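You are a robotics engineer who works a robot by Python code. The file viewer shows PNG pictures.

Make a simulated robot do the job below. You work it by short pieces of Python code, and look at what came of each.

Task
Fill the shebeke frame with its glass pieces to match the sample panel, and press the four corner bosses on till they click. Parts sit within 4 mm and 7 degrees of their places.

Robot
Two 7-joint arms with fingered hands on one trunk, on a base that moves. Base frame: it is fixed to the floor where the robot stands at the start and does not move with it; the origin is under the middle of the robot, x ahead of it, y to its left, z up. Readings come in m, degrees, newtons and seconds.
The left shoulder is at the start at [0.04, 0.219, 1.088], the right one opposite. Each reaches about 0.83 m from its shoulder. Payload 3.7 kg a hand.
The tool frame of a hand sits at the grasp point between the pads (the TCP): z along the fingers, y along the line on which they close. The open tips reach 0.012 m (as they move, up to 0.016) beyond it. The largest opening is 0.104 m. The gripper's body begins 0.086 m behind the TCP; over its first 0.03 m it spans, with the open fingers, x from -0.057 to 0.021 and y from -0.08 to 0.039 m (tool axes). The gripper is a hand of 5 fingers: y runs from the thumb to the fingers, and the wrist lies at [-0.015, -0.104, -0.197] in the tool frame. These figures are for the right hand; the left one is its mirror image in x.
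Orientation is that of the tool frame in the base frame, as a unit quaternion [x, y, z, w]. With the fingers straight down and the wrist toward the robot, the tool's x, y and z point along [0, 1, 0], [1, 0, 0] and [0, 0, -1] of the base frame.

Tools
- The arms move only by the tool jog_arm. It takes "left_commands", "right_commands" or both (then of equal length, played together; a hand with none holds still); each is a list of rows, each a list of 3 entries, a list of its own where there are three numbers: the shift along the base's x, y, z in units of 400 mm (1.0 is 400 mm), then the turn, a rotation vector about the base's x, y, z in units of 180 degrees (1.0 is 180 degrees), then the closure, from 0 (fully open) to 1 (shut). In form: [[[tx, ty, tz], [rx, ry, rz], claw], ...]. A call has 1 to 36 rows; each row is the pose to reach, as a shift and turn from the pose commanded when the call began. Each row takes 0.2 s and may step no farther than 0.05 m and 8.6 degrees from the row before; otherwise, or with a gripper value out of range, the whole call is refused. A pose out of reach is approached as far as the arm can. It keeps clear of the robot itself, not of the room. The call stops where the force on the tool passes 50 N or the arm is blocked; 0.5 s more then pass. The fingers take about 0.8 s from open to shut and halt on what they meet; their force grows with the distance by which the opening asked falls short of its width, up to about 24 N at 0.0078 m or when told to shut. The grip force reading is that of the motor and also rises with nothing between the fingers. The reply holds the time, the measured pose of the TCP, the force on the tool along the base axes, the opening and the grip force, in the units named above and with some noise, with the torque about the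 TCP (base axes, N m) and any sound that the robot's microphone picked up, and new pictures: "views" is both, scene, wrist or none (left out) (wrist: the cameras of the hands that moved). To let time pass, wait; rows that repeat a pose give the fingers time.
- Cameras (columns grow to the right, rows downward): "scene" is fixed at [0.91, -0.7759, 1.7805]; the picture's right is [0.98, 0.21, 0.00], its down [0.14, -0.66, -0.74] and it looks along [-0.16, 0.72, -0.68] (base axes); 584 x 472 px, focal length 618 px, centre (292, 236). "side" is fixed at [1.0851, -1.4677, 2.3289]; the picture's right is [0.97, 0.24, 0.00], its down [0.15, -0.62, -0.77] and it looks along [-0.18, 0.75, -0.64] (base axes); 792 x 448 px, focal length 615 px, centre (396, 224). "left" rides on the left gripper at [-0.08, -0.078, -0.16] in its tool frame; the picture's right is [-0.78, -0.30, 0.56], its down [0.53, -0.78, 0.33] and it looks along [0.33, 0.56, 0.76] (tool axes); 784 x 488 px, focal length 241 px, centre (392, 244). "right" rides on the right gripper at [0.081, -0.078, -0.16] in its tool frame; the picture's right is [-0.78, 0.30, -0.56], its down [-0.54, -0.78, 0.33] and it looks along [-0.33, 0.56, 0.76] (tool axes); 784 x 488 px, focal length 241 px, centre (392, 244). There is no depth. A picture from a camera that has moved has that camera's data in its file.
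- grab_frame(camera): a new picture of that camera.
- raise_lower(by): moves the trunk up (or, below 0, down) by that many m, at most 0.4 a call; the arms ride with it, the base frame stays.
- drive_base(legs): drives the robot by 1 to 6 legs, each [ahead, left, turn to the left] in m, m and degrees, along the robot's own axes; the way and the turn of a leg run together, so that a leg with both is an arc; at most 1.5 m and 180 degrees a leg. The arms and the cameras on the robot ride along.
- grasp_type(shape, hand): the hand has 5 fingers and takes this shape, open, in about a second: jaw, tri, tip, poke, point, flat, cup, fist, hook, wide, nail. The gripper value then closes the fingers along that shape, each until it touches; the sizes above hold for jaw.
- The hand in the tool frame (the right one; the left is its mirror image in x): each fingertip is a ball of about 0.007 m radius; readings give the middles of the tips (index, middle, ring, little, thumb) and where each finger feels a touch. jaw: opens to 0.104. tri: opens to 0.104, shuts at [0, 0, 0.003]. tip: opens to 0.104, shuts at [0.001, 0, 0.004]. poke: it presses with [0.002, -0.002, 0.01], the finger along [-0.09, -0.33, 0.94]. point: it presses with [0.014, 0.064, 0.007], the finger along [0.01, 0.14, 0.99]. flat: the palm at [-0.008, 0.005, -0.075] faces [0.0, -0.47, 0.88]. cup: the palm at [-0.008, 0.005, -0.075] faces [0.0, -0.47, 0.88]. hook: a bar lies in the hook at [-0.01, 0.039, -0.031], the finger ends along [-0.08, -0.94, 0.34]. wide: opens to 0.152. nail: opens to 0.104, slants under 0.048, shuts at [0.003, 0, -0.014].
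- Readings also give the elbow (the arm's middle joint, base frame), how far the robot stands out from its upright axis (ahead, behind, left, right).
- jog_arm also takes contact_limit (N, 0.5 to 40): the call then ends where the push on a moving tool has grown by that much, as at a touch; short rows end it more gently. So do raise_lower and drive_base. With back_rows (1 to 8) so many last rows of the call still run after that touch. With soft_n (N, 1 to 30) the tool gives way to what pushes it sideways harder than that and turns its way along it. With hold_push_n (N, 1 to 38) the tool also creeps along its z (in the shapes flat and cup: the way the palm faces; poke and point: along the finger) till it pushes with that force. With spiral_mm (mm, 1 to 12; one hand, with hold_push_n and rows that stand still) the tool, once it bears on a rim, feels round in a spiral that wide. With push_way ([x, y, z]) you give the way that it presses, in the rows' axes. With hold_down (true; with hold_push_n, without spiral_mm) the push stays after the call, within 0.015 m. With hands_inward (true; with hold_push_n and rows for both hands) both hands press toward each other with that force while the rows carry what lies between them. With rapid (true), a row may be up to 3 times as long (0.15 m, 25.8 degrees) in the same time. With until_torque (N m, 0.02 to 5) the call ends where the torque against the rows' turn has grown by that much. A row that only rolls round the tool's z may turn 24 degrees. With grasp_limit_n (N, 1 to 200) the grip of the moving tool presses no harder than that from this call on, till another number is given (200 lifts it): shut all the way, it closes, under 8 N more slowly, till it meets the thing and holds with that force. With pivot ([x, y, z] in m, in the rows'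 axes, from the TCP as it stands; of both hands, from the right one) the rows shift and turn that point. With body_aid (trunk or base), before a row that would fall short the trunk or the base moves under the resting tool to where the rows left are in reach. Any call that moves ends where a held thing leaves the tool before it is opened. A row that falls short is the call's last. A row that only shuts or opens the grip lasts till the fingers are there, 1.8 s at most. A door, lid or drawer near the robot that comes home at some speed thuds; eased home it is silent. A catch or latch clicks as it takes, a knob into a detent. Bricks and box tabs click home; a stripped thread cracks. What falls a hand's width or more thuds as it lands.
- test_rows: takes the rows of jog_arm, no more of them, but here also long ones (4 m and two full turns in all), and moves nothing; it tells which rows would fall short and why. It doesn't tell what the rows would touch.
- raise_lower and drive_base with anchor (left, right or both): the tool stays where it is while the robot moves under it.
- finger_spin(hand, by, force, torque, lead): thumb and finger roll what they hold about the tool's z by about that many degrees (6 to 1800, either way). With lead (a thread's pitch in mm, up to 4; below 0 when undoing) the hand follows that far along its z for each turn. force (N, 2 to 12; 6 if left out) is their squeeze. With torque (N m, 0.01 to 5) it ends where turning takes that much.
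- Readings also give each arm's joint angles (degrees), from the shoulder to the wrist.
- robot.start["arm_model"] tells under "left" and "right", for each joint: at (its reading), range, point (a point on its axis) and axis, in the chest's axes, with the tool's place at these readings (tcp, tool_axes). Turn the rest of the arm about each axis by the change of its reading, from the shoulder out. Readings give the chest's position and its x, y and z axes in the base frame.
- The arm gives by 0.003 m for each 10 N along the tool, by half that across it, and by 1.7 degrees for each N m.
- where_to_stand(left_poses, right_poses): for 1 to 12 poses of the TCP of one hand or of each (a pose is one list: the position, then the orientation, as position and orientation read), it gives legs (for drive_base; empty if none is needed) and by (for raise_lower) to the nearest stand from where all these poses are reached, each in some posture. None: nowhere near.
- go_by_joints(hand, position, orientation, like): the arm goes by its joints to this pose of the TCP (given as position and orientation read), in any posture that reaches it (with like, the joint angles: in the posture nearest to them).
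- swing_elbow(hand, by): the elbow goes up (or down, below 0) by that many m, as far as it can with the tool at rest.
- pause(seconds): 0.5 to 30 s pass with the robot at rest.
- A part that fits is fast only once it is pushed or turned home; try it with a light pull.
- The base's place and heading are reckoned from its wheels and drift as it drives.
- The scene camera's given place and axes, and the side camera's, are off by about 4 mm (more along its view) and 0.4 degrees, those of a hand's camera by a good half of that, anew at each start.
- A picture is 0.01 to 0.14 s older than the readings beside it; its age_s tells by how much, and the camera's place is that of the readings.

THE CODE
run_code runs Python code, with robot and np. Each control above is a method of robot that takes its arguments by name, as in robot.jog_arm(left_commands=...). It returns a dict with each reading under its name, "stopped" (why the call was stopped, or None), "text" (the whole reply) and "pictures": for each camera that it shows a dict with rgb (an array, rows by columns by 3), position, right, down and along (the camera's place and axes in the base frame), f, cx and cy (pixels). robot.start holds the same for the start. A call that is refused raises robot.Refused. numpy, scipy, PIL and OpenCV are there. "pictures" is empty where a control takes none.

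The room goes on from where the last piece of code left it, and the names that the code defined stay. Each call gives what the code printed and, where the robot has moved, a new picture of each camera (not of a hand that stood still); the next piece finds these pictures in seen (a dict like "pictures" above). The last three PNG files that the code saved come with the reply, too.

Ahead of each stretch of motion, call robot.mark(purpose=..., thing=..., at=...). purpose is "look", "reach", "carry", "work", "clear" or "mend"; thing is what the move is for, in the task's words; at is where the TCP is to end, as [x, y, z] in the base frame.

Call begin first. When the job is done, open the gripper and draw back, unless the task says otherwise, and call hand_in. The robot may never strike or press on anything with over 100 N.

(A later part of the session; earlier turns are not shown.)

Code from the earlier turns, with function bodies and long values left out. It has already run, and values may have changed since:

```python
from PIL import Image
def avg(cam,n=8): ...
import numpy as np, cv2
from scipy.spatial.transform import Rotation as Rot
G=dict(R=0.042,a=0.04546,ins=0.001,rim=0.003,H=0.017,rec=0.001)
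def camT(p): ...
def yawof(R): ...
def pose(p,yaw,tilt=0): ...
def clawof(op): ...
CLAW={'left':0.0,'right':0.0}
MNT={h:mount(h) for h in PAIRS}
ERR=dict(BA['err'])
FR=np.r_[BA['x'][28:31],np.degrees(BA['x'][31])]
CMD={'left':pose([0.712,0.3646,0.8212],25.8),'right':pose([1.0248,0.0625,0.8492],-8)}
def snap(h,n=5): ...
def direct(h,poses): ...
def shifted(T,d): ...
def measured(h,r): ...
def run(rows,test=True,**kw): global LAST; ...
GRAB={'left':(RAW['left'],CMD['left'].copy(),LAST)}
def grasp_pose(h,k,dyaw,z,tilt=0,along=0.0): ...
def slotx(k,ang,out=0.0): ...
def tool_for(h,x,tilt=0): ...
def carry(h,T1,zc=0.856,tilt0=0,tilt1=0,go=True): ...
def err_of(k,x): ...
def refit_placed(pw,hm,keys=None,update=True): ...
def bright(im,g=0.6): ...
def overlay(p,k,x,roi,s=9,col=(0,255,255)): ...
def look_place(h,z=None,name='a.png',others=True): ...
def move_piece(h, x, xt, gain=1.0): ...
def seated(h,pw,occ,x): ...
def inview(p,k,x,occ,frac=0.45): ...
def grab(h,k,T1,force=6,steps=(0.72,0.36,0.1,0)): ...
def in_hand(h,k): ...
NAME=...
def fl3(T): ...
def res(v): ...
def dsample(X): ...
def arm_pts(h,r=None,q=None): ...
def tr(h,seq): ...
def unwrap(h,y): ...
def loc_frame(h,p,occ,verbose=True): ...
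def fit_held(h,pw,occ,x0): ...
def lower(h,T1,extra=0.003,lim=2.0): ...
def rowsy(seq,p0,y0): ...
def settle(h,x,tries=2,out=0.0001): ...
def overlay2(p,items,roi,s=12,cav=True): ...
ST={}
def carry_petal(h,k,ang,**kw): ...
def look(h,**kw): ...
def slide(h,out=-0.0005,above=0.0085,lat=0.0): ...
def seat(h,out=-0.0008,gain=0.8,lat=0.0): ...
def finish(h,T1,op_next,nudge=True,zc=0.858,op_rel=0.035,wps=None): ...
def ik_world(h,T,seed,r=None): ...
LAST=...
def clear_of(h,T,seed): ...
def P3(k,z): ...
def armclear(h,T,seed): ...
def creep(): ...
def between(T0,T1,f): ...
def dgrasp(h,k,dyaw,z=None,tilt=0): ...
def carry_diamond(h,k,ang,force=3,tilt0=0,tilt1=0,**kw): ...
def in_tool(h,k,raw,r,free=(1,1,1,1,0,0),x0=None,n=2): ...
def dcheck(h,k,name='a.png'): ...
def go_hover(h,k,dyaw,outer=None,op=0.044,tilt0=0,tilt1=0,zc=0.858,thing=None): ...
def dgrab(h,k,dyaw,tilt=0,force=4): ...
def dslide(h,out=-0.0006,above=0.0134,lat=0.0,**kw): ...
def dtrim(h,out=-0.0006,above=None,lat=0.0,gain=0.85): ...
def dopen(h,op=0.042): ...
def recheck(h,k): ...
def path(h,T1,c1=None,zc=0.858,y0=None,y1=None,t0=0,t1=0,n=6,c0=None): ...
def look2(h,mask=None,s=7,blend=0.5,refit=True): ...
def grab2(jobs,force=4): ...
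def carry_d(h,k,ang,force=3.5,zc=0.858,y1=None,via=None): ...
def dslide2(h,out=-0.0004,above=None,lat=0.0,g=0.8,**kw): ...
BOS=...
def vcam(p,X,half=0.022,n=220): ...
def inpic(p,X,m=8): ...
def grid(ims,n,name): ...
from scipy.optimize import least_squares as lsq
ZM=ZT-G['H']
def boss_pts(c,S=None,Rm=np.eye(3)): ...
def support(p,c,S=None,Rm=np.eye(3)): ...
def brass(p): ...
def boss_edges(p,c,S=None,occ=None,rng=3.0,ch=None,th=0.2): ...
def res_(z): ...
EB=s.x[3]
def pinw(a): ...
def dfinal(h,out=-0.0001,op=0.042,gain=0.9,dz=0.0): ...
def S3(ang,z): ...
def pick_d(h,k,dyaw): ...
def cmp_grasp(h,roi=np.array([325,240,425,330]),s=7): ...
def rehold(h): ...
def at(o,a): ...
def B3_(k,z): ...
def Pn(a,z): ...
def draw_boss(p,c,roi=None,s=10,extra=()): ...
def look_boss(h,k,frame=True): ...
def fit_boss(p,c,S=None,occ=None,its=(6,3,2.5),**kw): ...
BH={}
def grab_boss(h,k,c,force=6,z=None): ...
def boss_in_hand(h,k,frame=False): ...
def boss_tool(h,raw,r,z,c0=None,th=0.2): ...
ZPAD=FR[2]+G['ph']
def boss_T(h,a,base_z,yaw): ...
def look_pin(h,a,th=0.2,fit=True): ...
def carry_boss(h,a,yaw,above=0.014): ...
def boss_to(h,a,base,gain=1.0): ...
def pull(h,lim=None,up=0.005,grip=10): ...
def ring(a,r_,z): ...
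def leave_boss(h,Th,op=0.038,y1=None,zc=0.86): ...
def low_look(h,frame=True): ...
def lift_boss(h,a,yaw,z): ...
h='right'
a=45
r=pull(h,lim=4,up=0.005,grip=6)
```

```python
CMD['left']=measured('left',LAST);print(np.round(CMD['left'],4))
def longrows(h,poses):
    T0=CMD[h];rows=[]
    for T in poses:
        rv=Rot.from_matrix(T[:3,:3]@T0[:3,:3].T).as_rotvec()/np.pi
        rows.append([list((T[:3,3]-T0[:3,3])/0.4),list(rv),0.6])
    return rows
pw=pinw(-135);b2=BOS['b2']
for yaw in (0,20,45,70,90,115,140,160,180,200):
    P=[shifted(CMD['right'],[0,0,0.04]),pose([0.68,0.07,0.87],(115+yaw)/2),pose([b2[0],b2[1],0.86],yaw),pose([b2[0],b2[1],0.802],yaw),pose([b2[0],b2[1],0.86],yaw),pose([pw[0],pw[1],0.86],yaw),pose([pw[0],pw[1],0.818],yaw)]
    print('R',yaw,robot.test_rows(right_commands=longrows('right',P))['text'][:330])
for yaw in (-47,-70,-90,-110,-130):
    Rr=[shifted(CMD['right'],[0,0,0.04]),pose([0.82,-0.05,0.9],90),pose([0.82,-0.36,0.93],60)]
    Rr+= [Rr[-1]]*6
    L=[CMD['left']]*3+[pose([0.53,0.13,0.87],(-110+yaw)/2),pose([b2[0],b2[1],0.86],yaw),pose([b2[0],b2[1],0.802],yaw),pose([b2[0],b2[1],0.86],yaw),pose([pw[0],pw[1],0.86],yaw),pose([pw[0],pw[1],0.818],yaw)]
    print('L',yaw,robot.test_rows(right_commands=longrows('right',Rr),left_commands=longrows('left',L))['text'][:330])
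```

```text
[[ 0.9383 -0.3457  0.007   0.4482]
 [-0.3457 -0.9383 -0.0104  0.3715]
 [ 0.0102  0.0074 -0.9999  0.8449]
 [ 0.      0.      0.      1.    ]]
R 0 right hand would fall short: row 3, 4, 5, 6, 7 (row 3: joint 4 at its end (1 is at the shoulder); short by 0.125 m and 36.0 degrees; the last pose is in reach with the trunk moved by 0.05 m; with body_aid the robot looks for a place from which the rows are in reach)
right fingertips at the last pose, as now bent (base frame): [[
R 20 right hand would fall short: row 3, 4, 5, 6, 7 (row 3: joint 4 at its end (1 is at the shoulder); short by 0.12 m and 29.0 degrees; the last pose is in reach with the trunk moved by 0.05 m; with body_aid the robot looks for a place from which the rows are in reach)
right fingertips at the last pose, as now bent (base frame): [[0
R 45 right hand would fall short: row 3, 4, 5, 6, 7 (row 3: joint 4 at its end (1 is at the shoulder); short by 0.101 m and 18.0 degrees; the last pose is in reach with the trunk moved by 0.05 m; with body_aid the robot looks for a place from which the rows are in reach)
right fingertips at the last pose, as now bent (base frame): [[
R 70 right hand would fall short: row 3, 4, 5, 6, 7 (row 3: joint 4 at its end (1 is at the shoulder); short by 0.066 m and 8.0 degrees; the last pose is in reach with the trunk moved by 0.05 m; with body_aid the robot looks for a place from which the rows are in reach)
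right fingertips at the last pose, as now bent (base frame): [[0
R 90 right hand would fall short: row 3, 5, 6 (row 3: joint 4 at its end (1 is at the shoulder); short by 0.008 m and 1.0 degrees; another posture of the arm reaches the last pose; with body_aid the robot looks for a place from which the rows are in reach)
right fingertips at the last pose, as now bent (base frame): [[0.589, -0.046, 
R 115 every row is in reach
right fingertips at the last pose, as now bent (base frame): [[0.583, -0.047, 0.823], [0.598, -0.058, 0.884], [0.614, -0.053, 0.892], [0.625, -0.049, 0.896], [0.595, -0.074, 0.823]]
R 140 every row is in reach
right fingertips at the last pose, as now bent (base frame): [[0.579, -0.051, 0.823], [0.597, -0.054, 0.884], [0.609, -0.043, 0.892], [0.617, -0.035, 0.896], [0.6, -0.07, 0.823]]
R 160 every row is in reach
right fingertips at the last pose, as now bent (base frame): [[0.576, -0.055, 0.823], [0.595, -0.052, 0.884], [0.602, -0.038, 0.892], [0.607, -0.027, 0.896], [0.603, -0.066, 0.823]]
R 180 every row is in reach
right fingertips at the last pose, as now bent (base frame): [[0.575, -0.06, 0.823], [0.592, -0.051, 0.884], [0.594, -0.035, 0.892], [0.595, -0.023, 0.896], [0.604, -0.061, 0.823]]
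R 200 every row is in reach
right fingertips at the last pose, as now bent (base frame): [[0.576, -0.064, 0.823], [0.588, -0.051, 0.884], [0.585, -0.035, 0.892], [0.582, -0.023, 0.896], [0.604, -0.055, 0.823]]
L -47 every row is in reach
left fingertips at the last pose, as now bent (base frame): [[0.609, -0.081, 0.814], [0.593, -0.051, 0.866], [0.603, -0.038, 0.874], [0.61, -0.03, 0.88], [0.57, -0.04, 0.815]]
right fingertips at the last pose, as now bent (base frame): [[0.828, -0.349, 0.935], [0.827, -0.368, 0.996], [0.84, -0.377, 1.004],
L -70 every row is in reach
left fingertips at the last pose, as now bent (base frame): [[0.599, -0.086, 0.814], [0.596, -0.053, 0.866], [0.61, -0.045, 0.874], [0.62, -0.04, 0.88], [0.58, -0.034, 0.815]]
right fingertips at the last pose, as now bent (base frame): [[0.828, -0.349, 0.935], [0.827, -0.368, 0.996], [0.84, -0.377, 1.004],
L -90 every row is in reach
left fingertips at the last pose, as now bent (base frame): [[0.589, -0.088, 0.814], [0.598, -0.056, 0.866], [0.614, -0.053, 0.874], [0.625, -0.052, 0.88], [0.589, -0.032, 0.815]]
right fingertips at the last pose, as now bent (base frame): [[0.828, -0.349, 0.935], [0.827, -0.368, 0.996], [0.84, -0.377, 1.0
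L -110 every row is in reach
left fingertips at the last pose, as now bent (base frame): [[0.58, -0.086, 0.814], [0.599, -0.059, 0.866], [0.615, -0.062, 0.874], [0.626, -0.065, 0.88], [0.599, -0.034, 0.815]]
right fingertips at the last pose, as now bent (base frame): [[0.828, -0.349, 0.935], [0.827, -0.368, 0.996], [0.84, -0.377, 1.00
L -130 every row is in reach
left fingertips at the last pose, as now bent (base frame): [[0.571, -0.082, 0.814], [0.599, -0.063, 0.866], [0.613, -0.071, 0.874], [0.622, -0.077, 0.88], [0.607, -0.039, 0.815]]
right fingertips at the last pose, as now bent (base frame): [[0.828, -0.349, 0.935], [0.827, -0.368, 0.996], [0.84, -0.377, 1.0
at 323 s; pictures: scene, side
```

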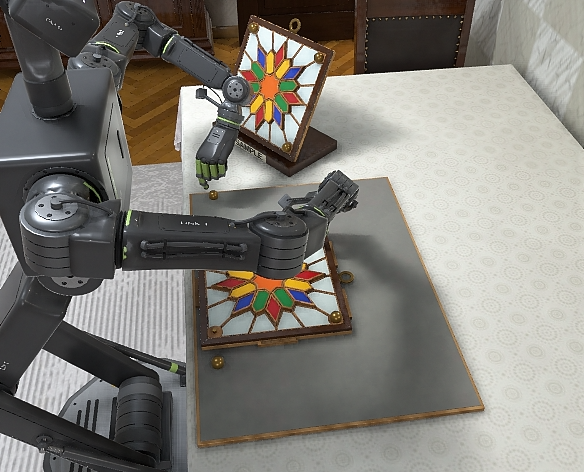

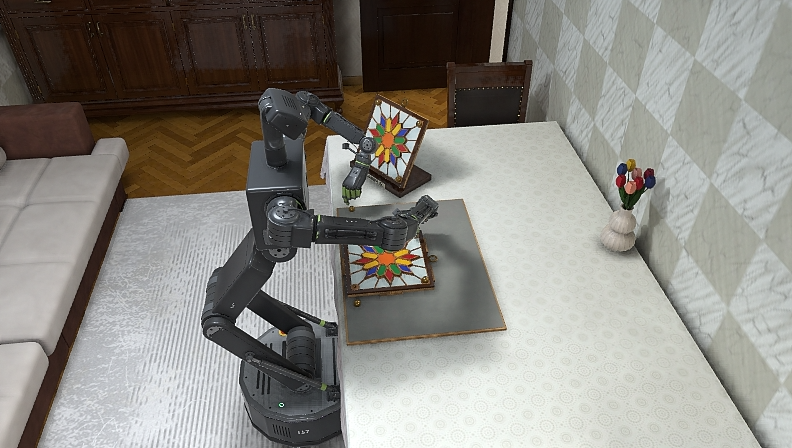

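```python
h='right';c=BOS['b2']
Th=pose([c[0],c[1],0.833],165)
print(G)
robot.mark(purpose='reach',thing=NAME['b'],at=fl3(pose([c[0],c[1],0.803],165)))
r=leave_boss(h,Th,op=0.038,y1=165)
if r is not None and not r['stopped']:
    p,c=look_boss(h,'b2')
```

```text
{'R': 0.04, 'a': 0.046, 'ins': 0.00045, 'rim': 0.00315, 'H': 0.0142, 'rec': 0.002, 'g0': 0.0004, 'b1': 0.003, 'b2': 0.0029, 'hs': np.float64(0.13332844908033098), 'ho': np.float64(0.14814272120036773), 'hi': np.float64(0.13629130350433832), 'hb': 0.001, 'dep': 0.0062, 'wr': 0.0018, 'pin': 0.122, 'pr': 0.0157, 'ph': 0.001, 'gap': 0.0007}
t 326.1 stopped None chest z 1.1816
  right cmd [ 0.6136 -0.118   0.833 ] yaw 165.0 read-cmd [ 2.2 -1.1  7.6] cam-cmd [ 0.9 -1.4  7.6] [0.03 0.26 0.17]
     F [0.4, -0.5, 0.4] open 0.0372 grip 0.1 idx [0.     0.0258 0.0042] thumb [-0.0007 -0.0263  0.0028] q [82.0, 58.5, -111.5, 122.8, 110.4, -65.1, -92.6] elb [0.6939, -0.4043, 1.1407]
  frame seen off by [ 4.05 -6.15 -2.15] [-1.89 -0.65 -1.32] rms 6.7
Traceback (most recent call last):
  File "code180", line 7, in <module>
    p,c=look_boss(h,'b2')
        ~~~~~~~~~^^^^^^^^
  File "code153", line 11, in look_boss
    W,_=loc_frame(h,p,occ);p=setcam(p,W@camT(p));apply_loc(h,W)
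        ~~~~~~~~~^^^^^^^^^
RuntimeError: frame fit is poor
at 326 s; pictures: scene, right, left, side, bad.png
```

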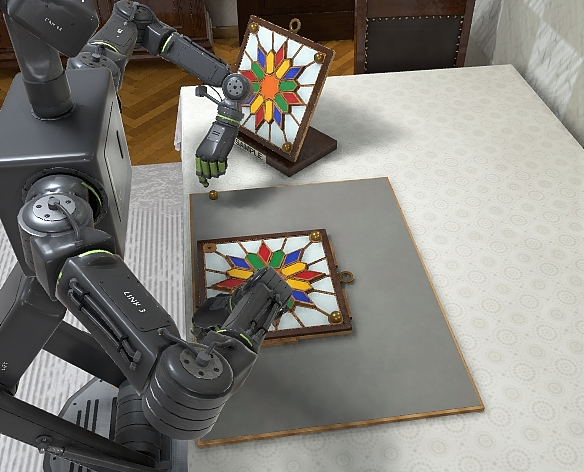

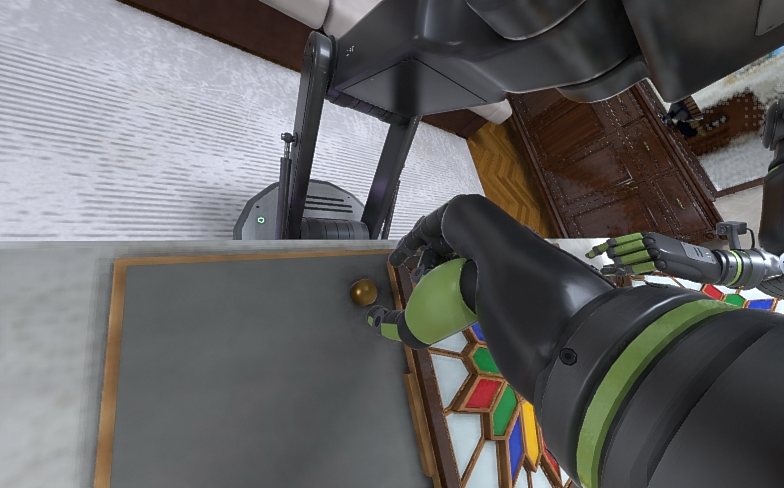

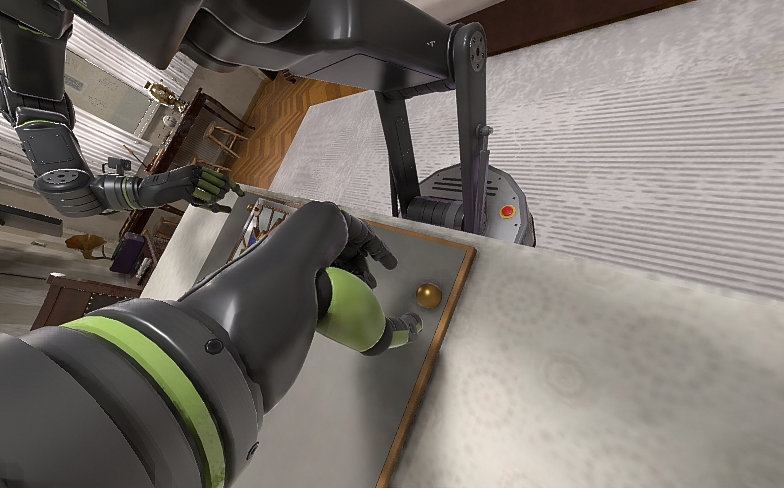

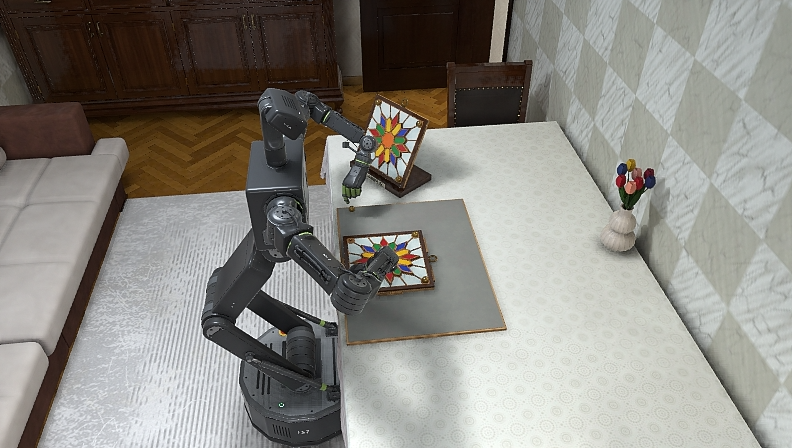

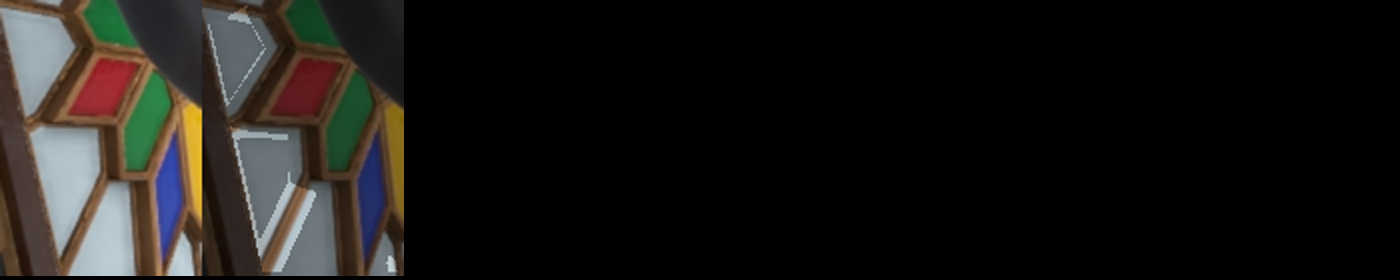

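```python
CMD[h]=measured(h,LAST);print(np.round(CMD[h][:3,3],4),yawof(CMD[h][:3,:3]))
p,c=look_boss(h,'b2',frame=False)
def fit_boss3(p,c,occ=None,**kw):
    c=np.array(c,float)
    for rng in (3,2.5):
        e=boss_edges(p,c,None,occ,rng,**kw);m=np.isfinite(e)
        s=lsq(lambda z:(support(p,c+z/1e3,None)[0]+EB-e)[m],[0,0,0],loss='soft_l1',f_scale=0.3,jac='3-point');c+=s.x/1e3
    return c,float(np.sqrt(np.mean(s.fun**2))),int(m.sum())
p_,occ=snap(h,12);print(fit_boss3(p_,c,occ))
print(np.round((np.linalg.inv(CMD[h])@np.r_[c,1])[:3]*1000,2))
pl,occl=snap('left',12);ol=fit_boss(pl,BOS['bL'],occ=occl);print(ol[:3],fit_boss3(pl,ol[0],occl))
```

```text
[ 0.6152 -0.1192  0.8406] 165.15577793249338
  boss [ 0.6142 -0.1196  0.7886] moved [ 0.57 -1.55  0.  ] rms 0.23 n 43
(array([ 0.61465717, -0.12030762,  0.79020154]), 0.22315802499843407, 43)
[ 0.54  0.69 51.98]
(array([0.44536374, 0.37133911, 0.78862328]), 0.29721837263338563, 48) (array([0.44615913, 0.36955369, 0.78481851]), 0.2698240538975171, 48)
at 326 s; pictures: a.png
```

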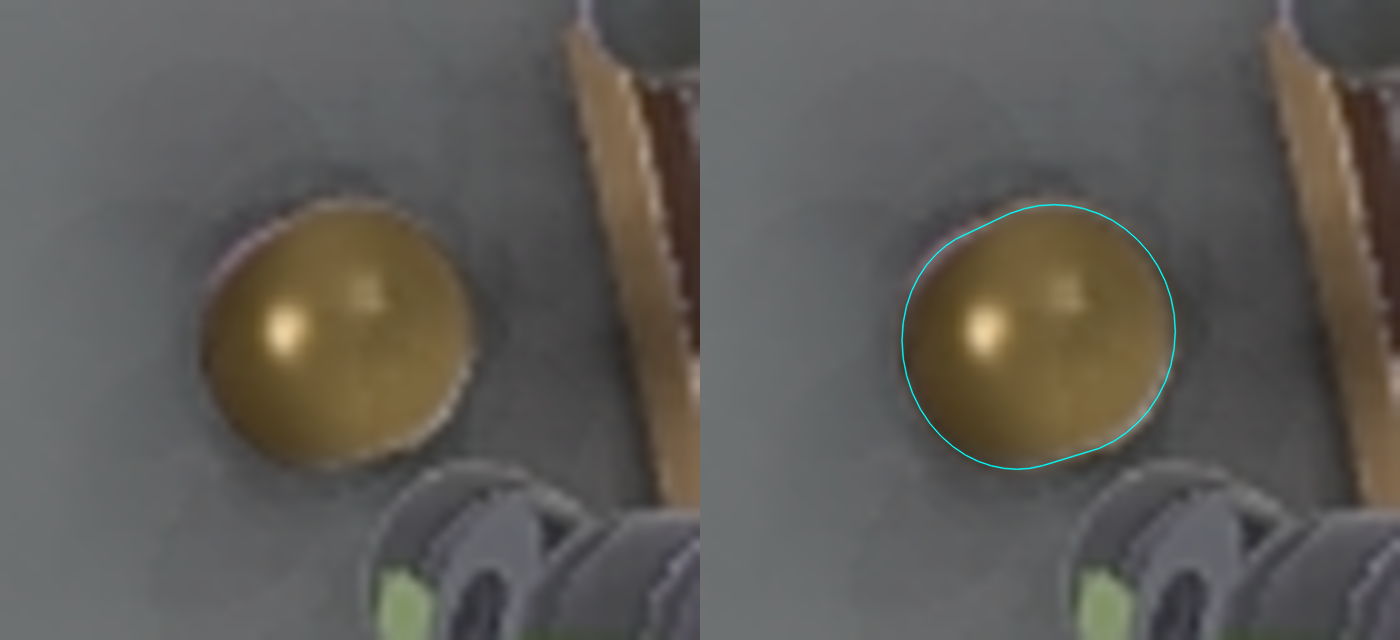

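```python
BOS['b2']=c.copy()
yaw=yawof(CMD[h][:3,:3]);T1=pose([c[0],c[1],0.8032],165);T1=shifted(T1,T1[:3,1]*[0.0007,0.0007,0])
dz=CMD[h][2,3]-T1[2,3];cl=clawof(0.036)
r=run(direct(h,[(shifted(T1,[0,0,dz*f]),cl) for f in (0.72,0.4,0.15,0.05,0)]),contact_limit=3)
if r['stopped']:
    Tm=CMD[h].copy();CMD[h]=T1.copy();CMD[h][2,3]=Tm[2,3]
def low_look2(h):
    p,occ=snap(h,12);Tt=camT(p)@np.linalg.inv(MNT[h]@ERR[h])
    o=fit_boss(p,np.r_[Tt[:2,3],ZM],occ=occ);b=(np.linalg.inv(Tt)@np.r_[o[0],1])[:3]
    o3=fit_boss3(p,o[0],occ);b3=(np.linalg.inv(Tt)@np.r_[o3[0],1])[:3]
    print('  tool',np.round(Tt[:3,3],4),'boss',np.round(o[0],4),'in tool',np.round(b*1000,2),'rms %.2f n %d'%o[1:3],'| free z',np.round(b3*1000,2));Image.fromarray(draw_boss(p,o[0])).save('a.png');return b
b=low_look2(h)
```

```text
t 328.1 stopped None chest z 1.1813
  right cmd [ 0.6135 -0.1194  0.8032] yaw 165.0 read-cmd [-0.9  2.1  0.7] cam-cmd [-0.2  1.6  0.1] [-0.02  0.12  0.05]
     F [0.3, 0.2, 0.5] open 0.036 grip 0.0 idx [0.0003 0.025  0.0038] thumb [-0.0007 -0.0263  0.0028] q [78.2, 56.0, -114.3, 119.1, 107.5, -60.9, -94.8] elb [0.698, -0.3925, 1.1289]
  tool [ 0.6135 -0.1194  0.8032] boss [ 0.615  -0.1206  0.7886] in tool [ 0.79 -1.74 14.58] rms 0.40 n 41 | free z [ 1.93 -3.14 11.82]
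at 328 s; pictures: scene, right, side, a.png
```

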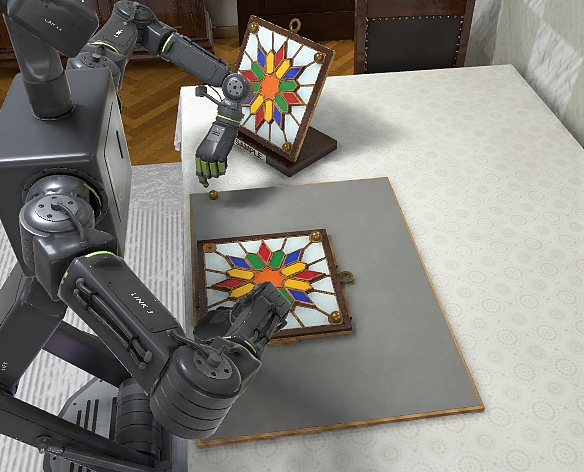

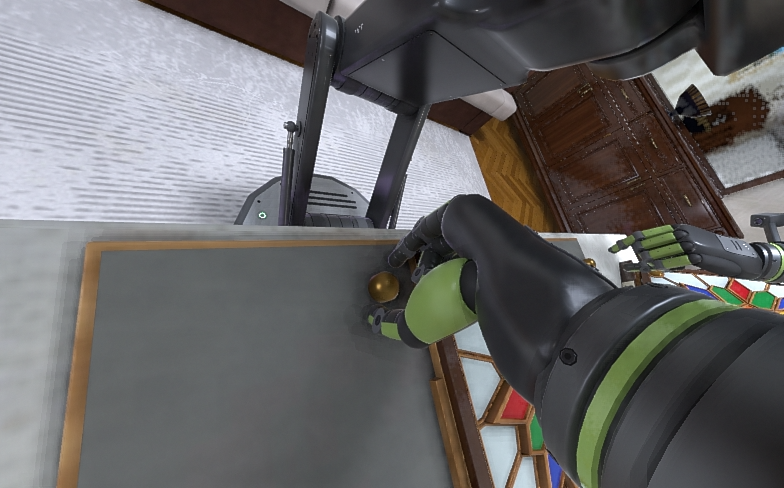

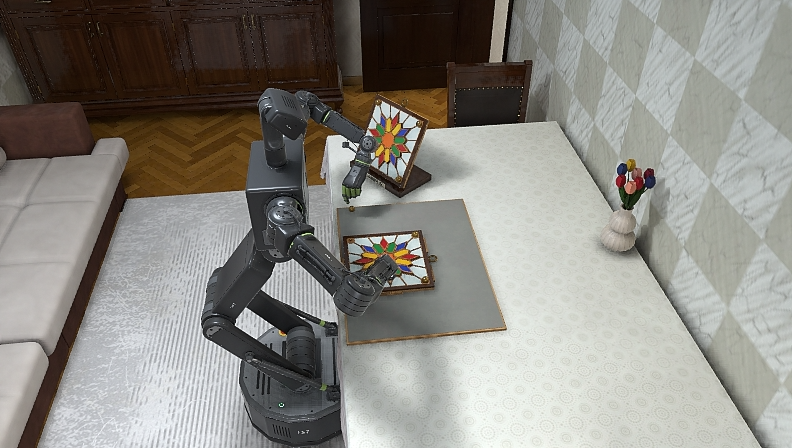

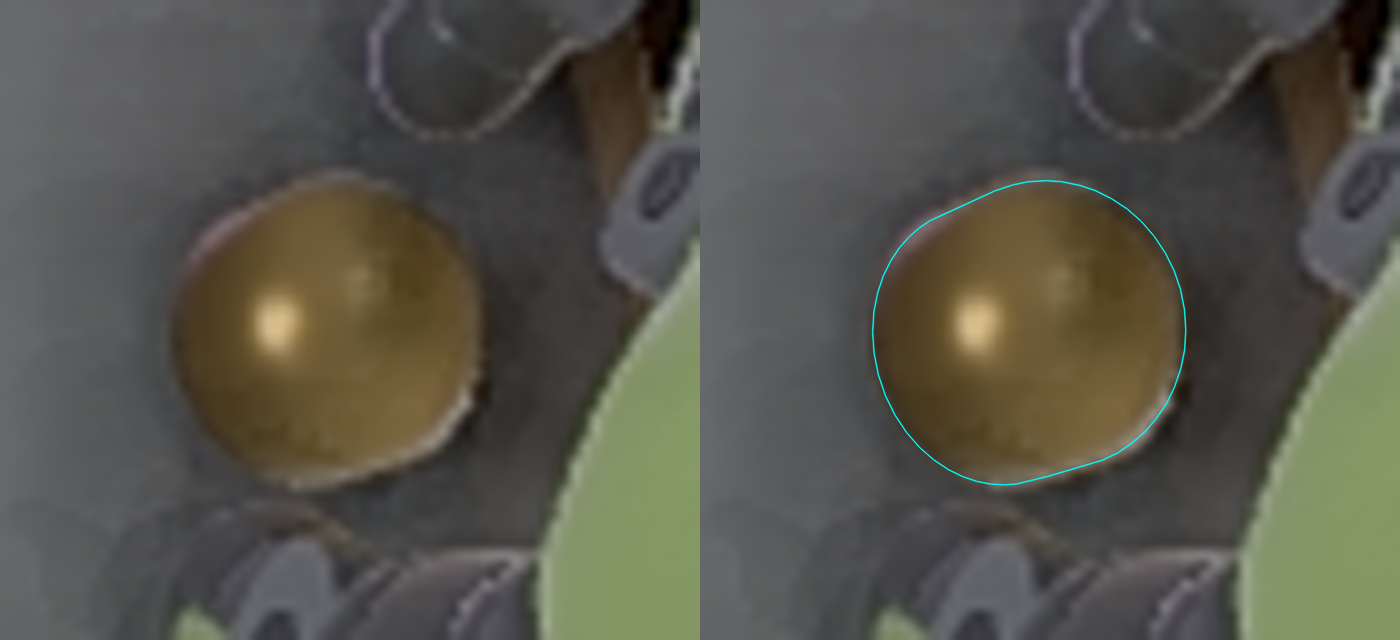

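```python
d=CMD[h][:3,:3]@np.array([b[0]+0.0002,b[1]+0.0009,0]);T1=shifted(CMD[h],d)
r=run(direct(h,[(T1,CLAW[h])]),contact_limit=3)
b=low_look2(h)
if abs(b[0]+0.0002)<0.0006:
    r=run(direct(h,[(CMD[h],1.0)]),grasp_limit_n=6)
    BH[h]=np.r_[b[:2],0.015];GRAB[h]=(avg(h,12)[0],CMD[h].copy(),LAST)
    o=boss_tool(h,GRAB[h][0],LAST,0.015);print(np.round(o[0]*1000,2),o[1:3]);Image.fromarray(o[3]).save('b.png')
```

```text
t 328.6 stopped None chest z 1.1813
  right cmd [ 0.6141 -0.1205  0.8032] yaw 165.0 read-cmd [-1.9  2.9  1.1] cam-cmd [-1.1  2.4  0.4] [-0.01  0.13  0.08]
     F [0.3, 0.1, -0.3] open 0.036 grip 0.0 idx [0.0003 0.025  0.0038] thumb [-0.0007 -0.0263  0.0028] q [78.2, 56.2, -114.3, 119.3, 107.5, -60.9, -94.8] elb [0.7007, -0.3932, 1.1259]
  tool [ 0.6141 -0.1205  0.8032] boss [ 0.6148 -0.1213  0.7886] in tool [ 0.53 -0.95 14.58] rms 0.40 n 41 | free z [ 1.53 -2.13 12.28]
at 329 s; pictures: scene, side, a.png
```

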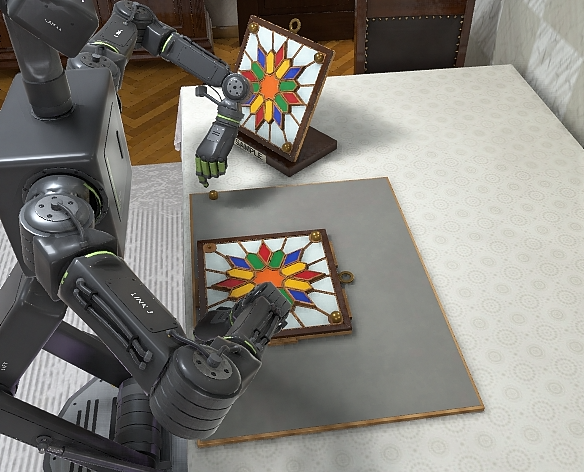

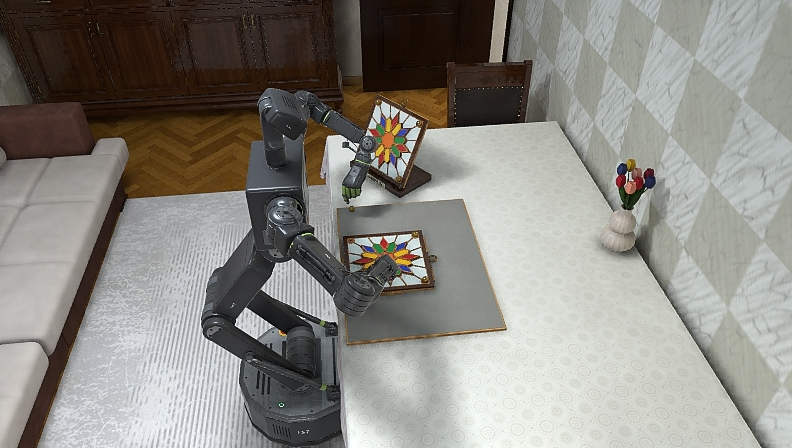

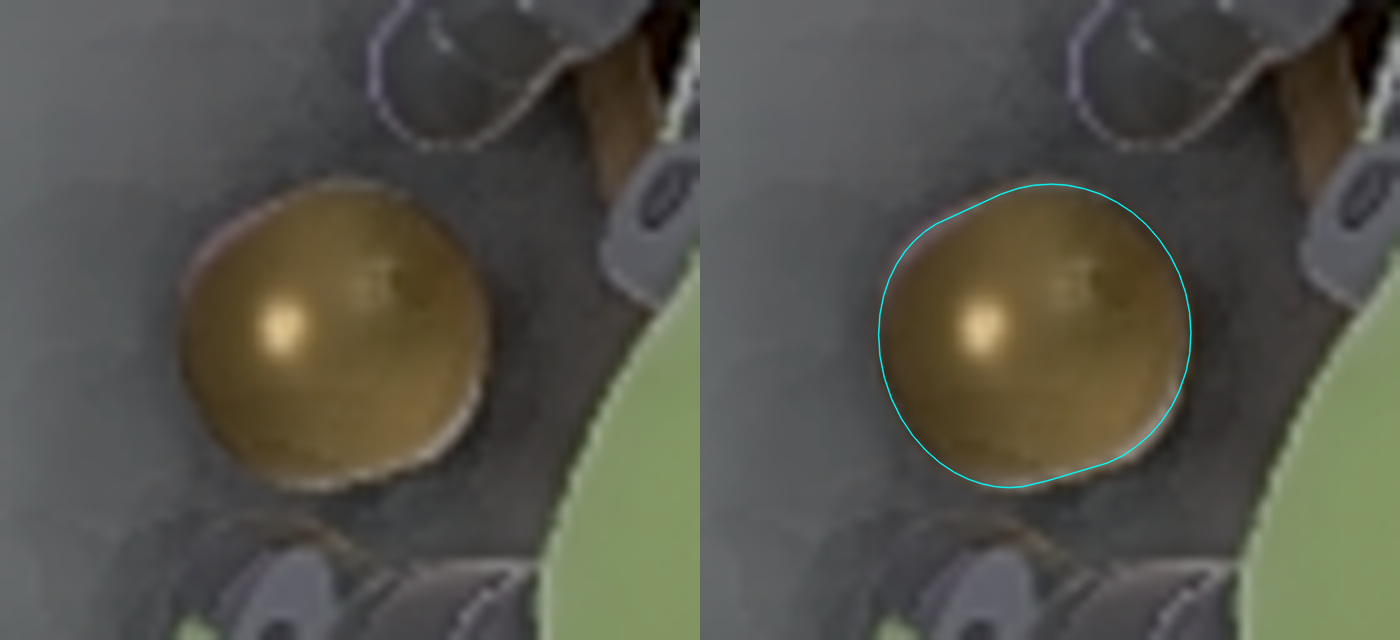

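```python
r=run(direct(h,[(CMD[h],1.0)]),grasp_limit_n=6)
BH[h]=np.r_[b[:2],0.015];GRAB[h]=(avg(h,12)[0],CMD[h].copy(),LAST)
o=boss_tool(h,GRAB[h][0],LAST,0.015);print(np.round(o[0]*1000,2),o[1:3]);Image.fromarray(o[3]).save('b.png')
```

```text
t 330.4 stopped None chest z 1.1813
  right cmd [ 0.6141 -0.1205  0.8032] yaw 165.0 read-cmd [-1.6  0.6  0.5] cam-cmd [-0.5  0.7 -0.7] [0.   0.13 0.07]
     F [-1.2, -1.2, 1.5] open 0.0164 grip 5.7 idx [0.0011 0.0151 0.0042] thumb [-0.0003 -0.0184  0.0028] q [78.2, 56.4, -114.3, 119.3, 107.5, -61.0, -95.0] elb [0.6982, -0.3957, 1.1273]
  > right_touch: [[-0.0003, 0.0113, 0.0022], -, -, -, [-0.0009, -0.013, 0.004]]
[-0.46 -0.71 15.  ] (0.48494246291892595, 24)
at 330 s; pictures: scene, right, side, b.png
```

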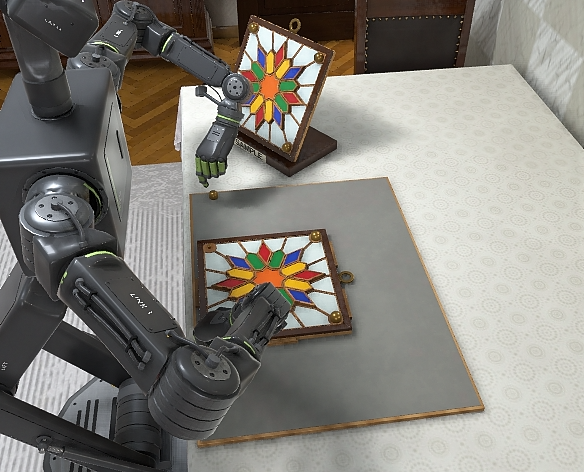

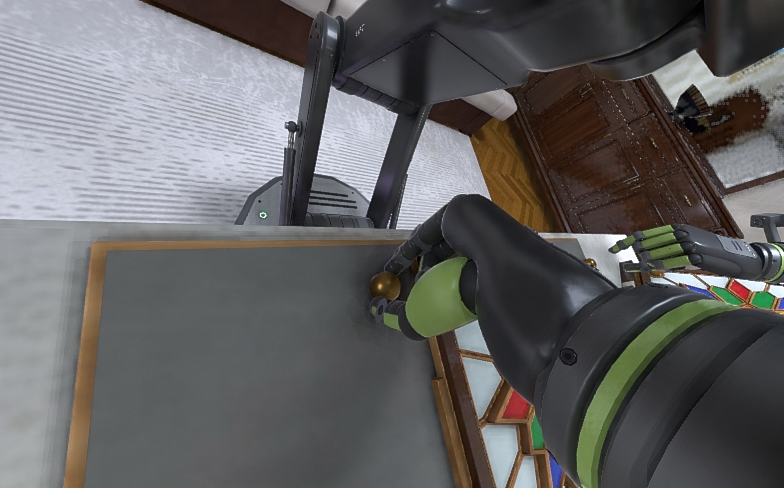

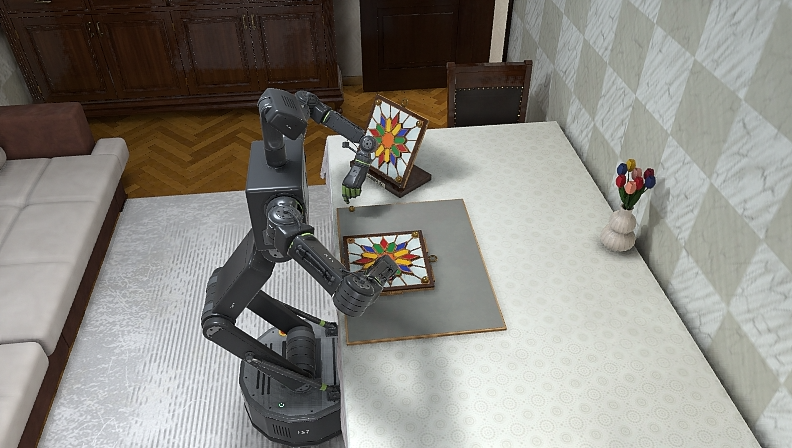

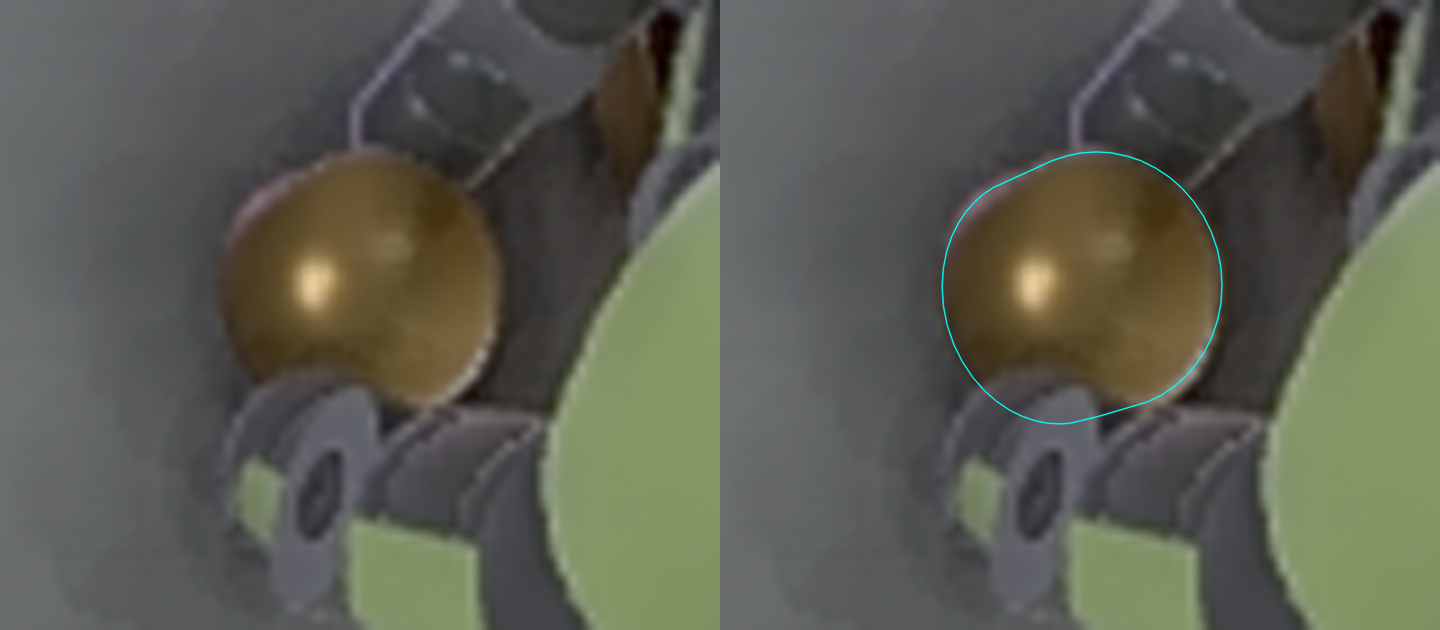

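```python
a=-135
ok=lift_boss(h,a,160,0.015);print(ok)
if ok:
    try: o=carry_boss(h,a,160,above=0.015)
    except Exception as e: print('exc',e)
```

```text
closed on [-0.46 -0.71 15.  ]
t 331.4 stopped None chest z 1.1813
  right cmd [ 0.6141 -0.1205  0.8152] yaw 165.0 read-cmd [-1.1  1.3 -1.1] cam-cmd [-1.1  0.2 -0.4] [0.   0.11 0.1 ]
     F [-0.2, 1.0, -0.8] open 0.0159 grip 5.7 idx [0.0011 0.0151 0.0042] thumb [-0.0003 -0.0184  0.0028] q [79.4, 57.3, -113.5, 120.7, 108.1, -62.2, -94.2] elb [0.698, -0.399, 1.1336]
  > right_touch: [[0.0012, 0.0106, 0.003], -, -, -, [-0.0001, -0.0125, 0.0053]]
  in hand [-0.46 -0.71 15.  ] -> [-0.11 -1.15 15.  ] (0.3199736497732773, 24)
True
t 333.8 stopped None chest z 1.1805
  right cmd [ 0.5874 -0.0581  0.8356] yaw 160.0 read-cmd [-0.  -0.1  0.5] cam-cmd [-0.8 -0.7 -0.1] [ 0.12  0.15 -0.22]
     F [-0.4, 0.4, -0.5] open 0.0159 grip 6.0 idx [0.0011 0.0151 0.0042] thumb [-0.0003 -0.0184  0.0028] q [80.3, 48.5, -111.0, 124.1, 106.3, -56.2, -76.9] elb [0.7237, -0.3539, 1.1295]
  > right_touch: [[0.0003, 0.011, 0.0034], -, -, -, [-0.0011, -0.013, 0.005]]
  frame seen off by [ 1.44  1.55 -1.43] [ 0.21 -0.99 -1.74] rms 4.9
exc frame fit is poor
at 334 s; pictures: scene, right, left, side, b.png, bad.png
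```

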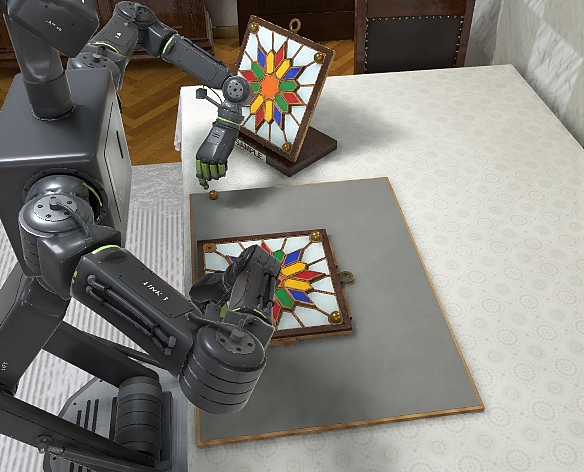

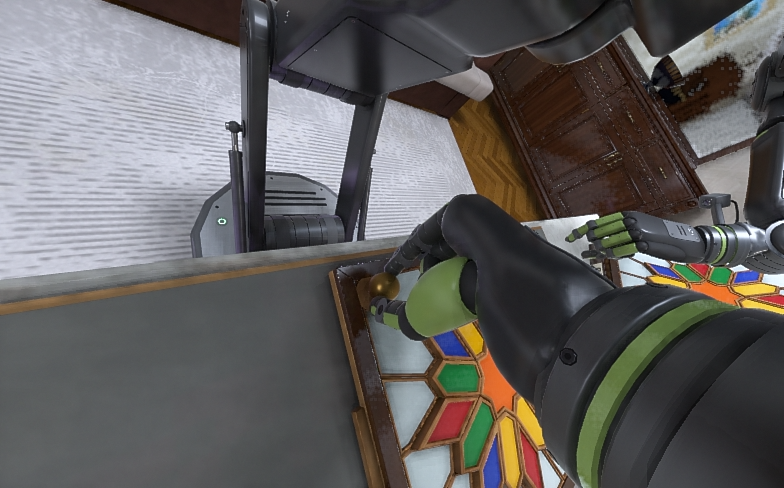

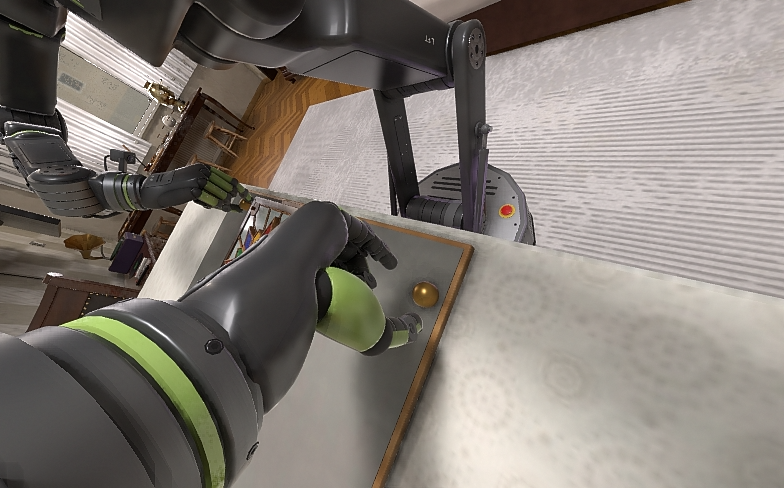

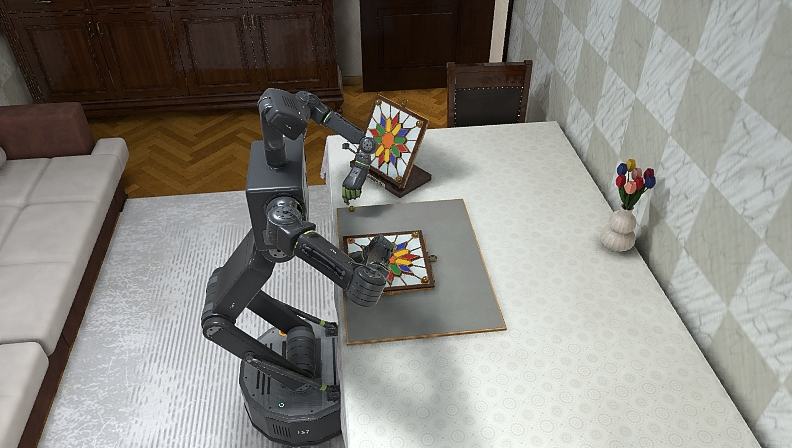

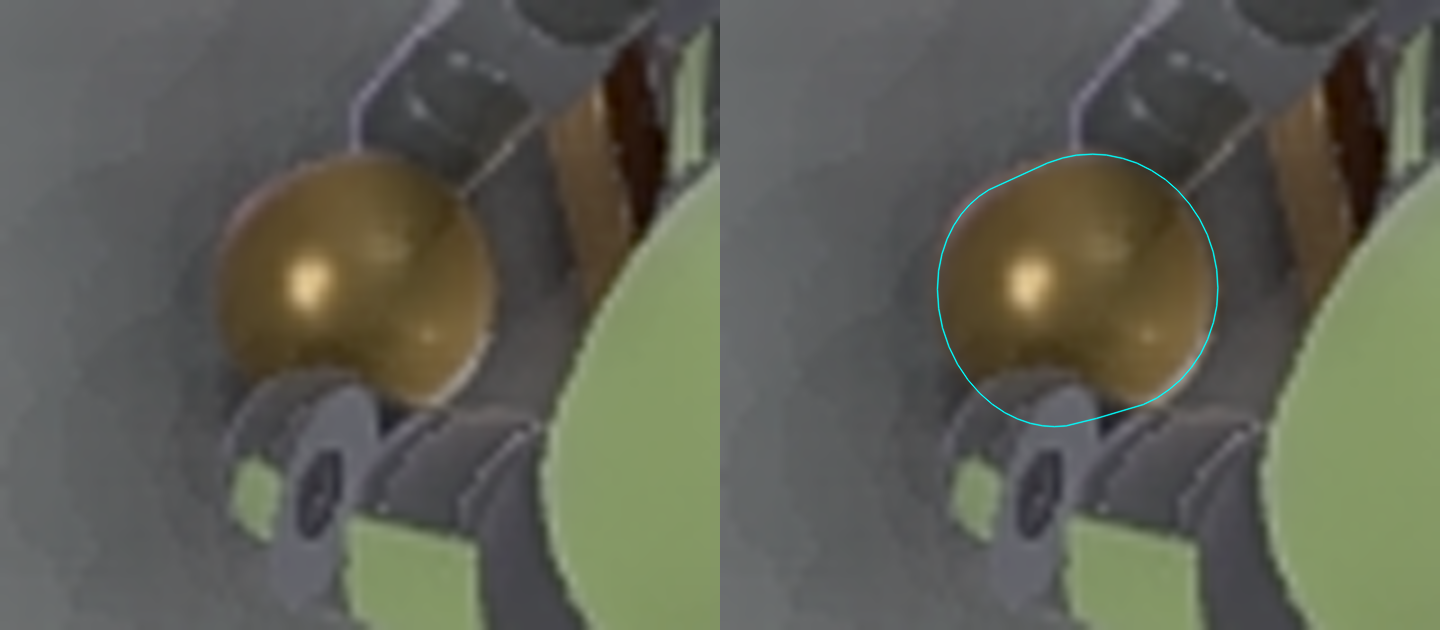

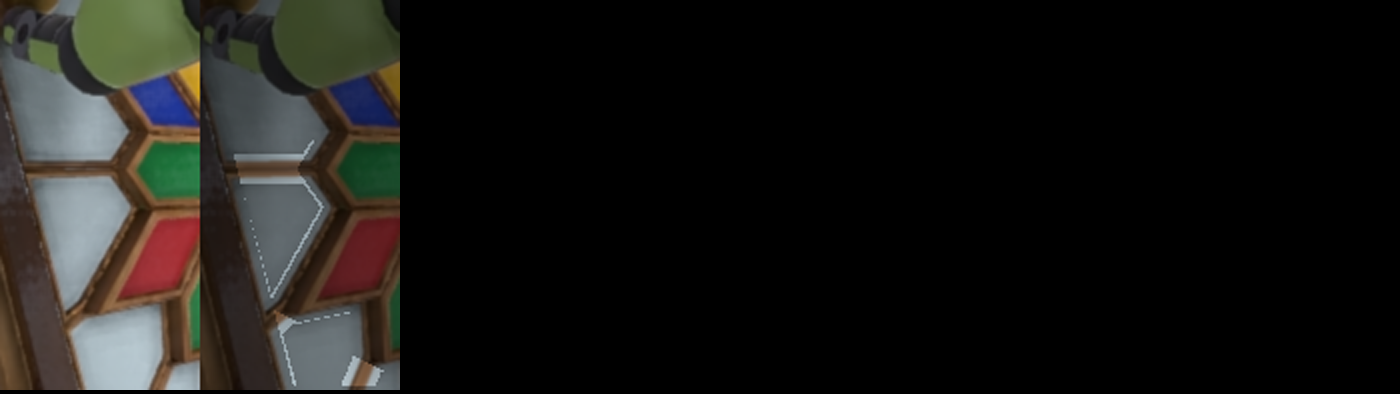

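```python
print(FR)
p,occ=snap(h,16)
def fw(x,y,z):
    t=np.radians(FR[3]) if abs(FR[3])>3.2 else FR[3]
    return np.array([FR[0]+np.cos(t)*x-np.sin(t)*y,FR[1]+np.sin(t)*x+np.cos(t)*y,z])
def sq(hw,z): return np.array([fw(*q,z) for a_,b_ in (((-1,-1),(1,-1)),((1,-1),(1,1)),((1,1),(-1,1)),((-1,1),(-1,-1))) for q in np.linspace(np.array(a_)*hw,np.array(b_)*hw,20)])
def corner_pic(p,h,a,roi=None,s=9):
    c=(camT(p)@np.linalg.inv(MNT[h]@ERR[h])@np.r_[BH[h],1])[:3]
    return draw_boss(p,c,roi=roi,s=s,extra=[ring(a,G['pr'],ZPAD),ring(a,0.004,ZPAD),ring(a,0.004,ZPAD+0.007),sq(G['ho'],FR[2]+G['hb']),sq(G['hi'],FR[2]+G['hb'])])
Image.fromarray(corner_pic(p,h,a,roi=np.array([325,250,415,345]),s=8)).save('a.png')
```

```text
[ 0.6597212   0.09879409  0.8046     20.63448183]
at 334 s; pictures: a.png
```

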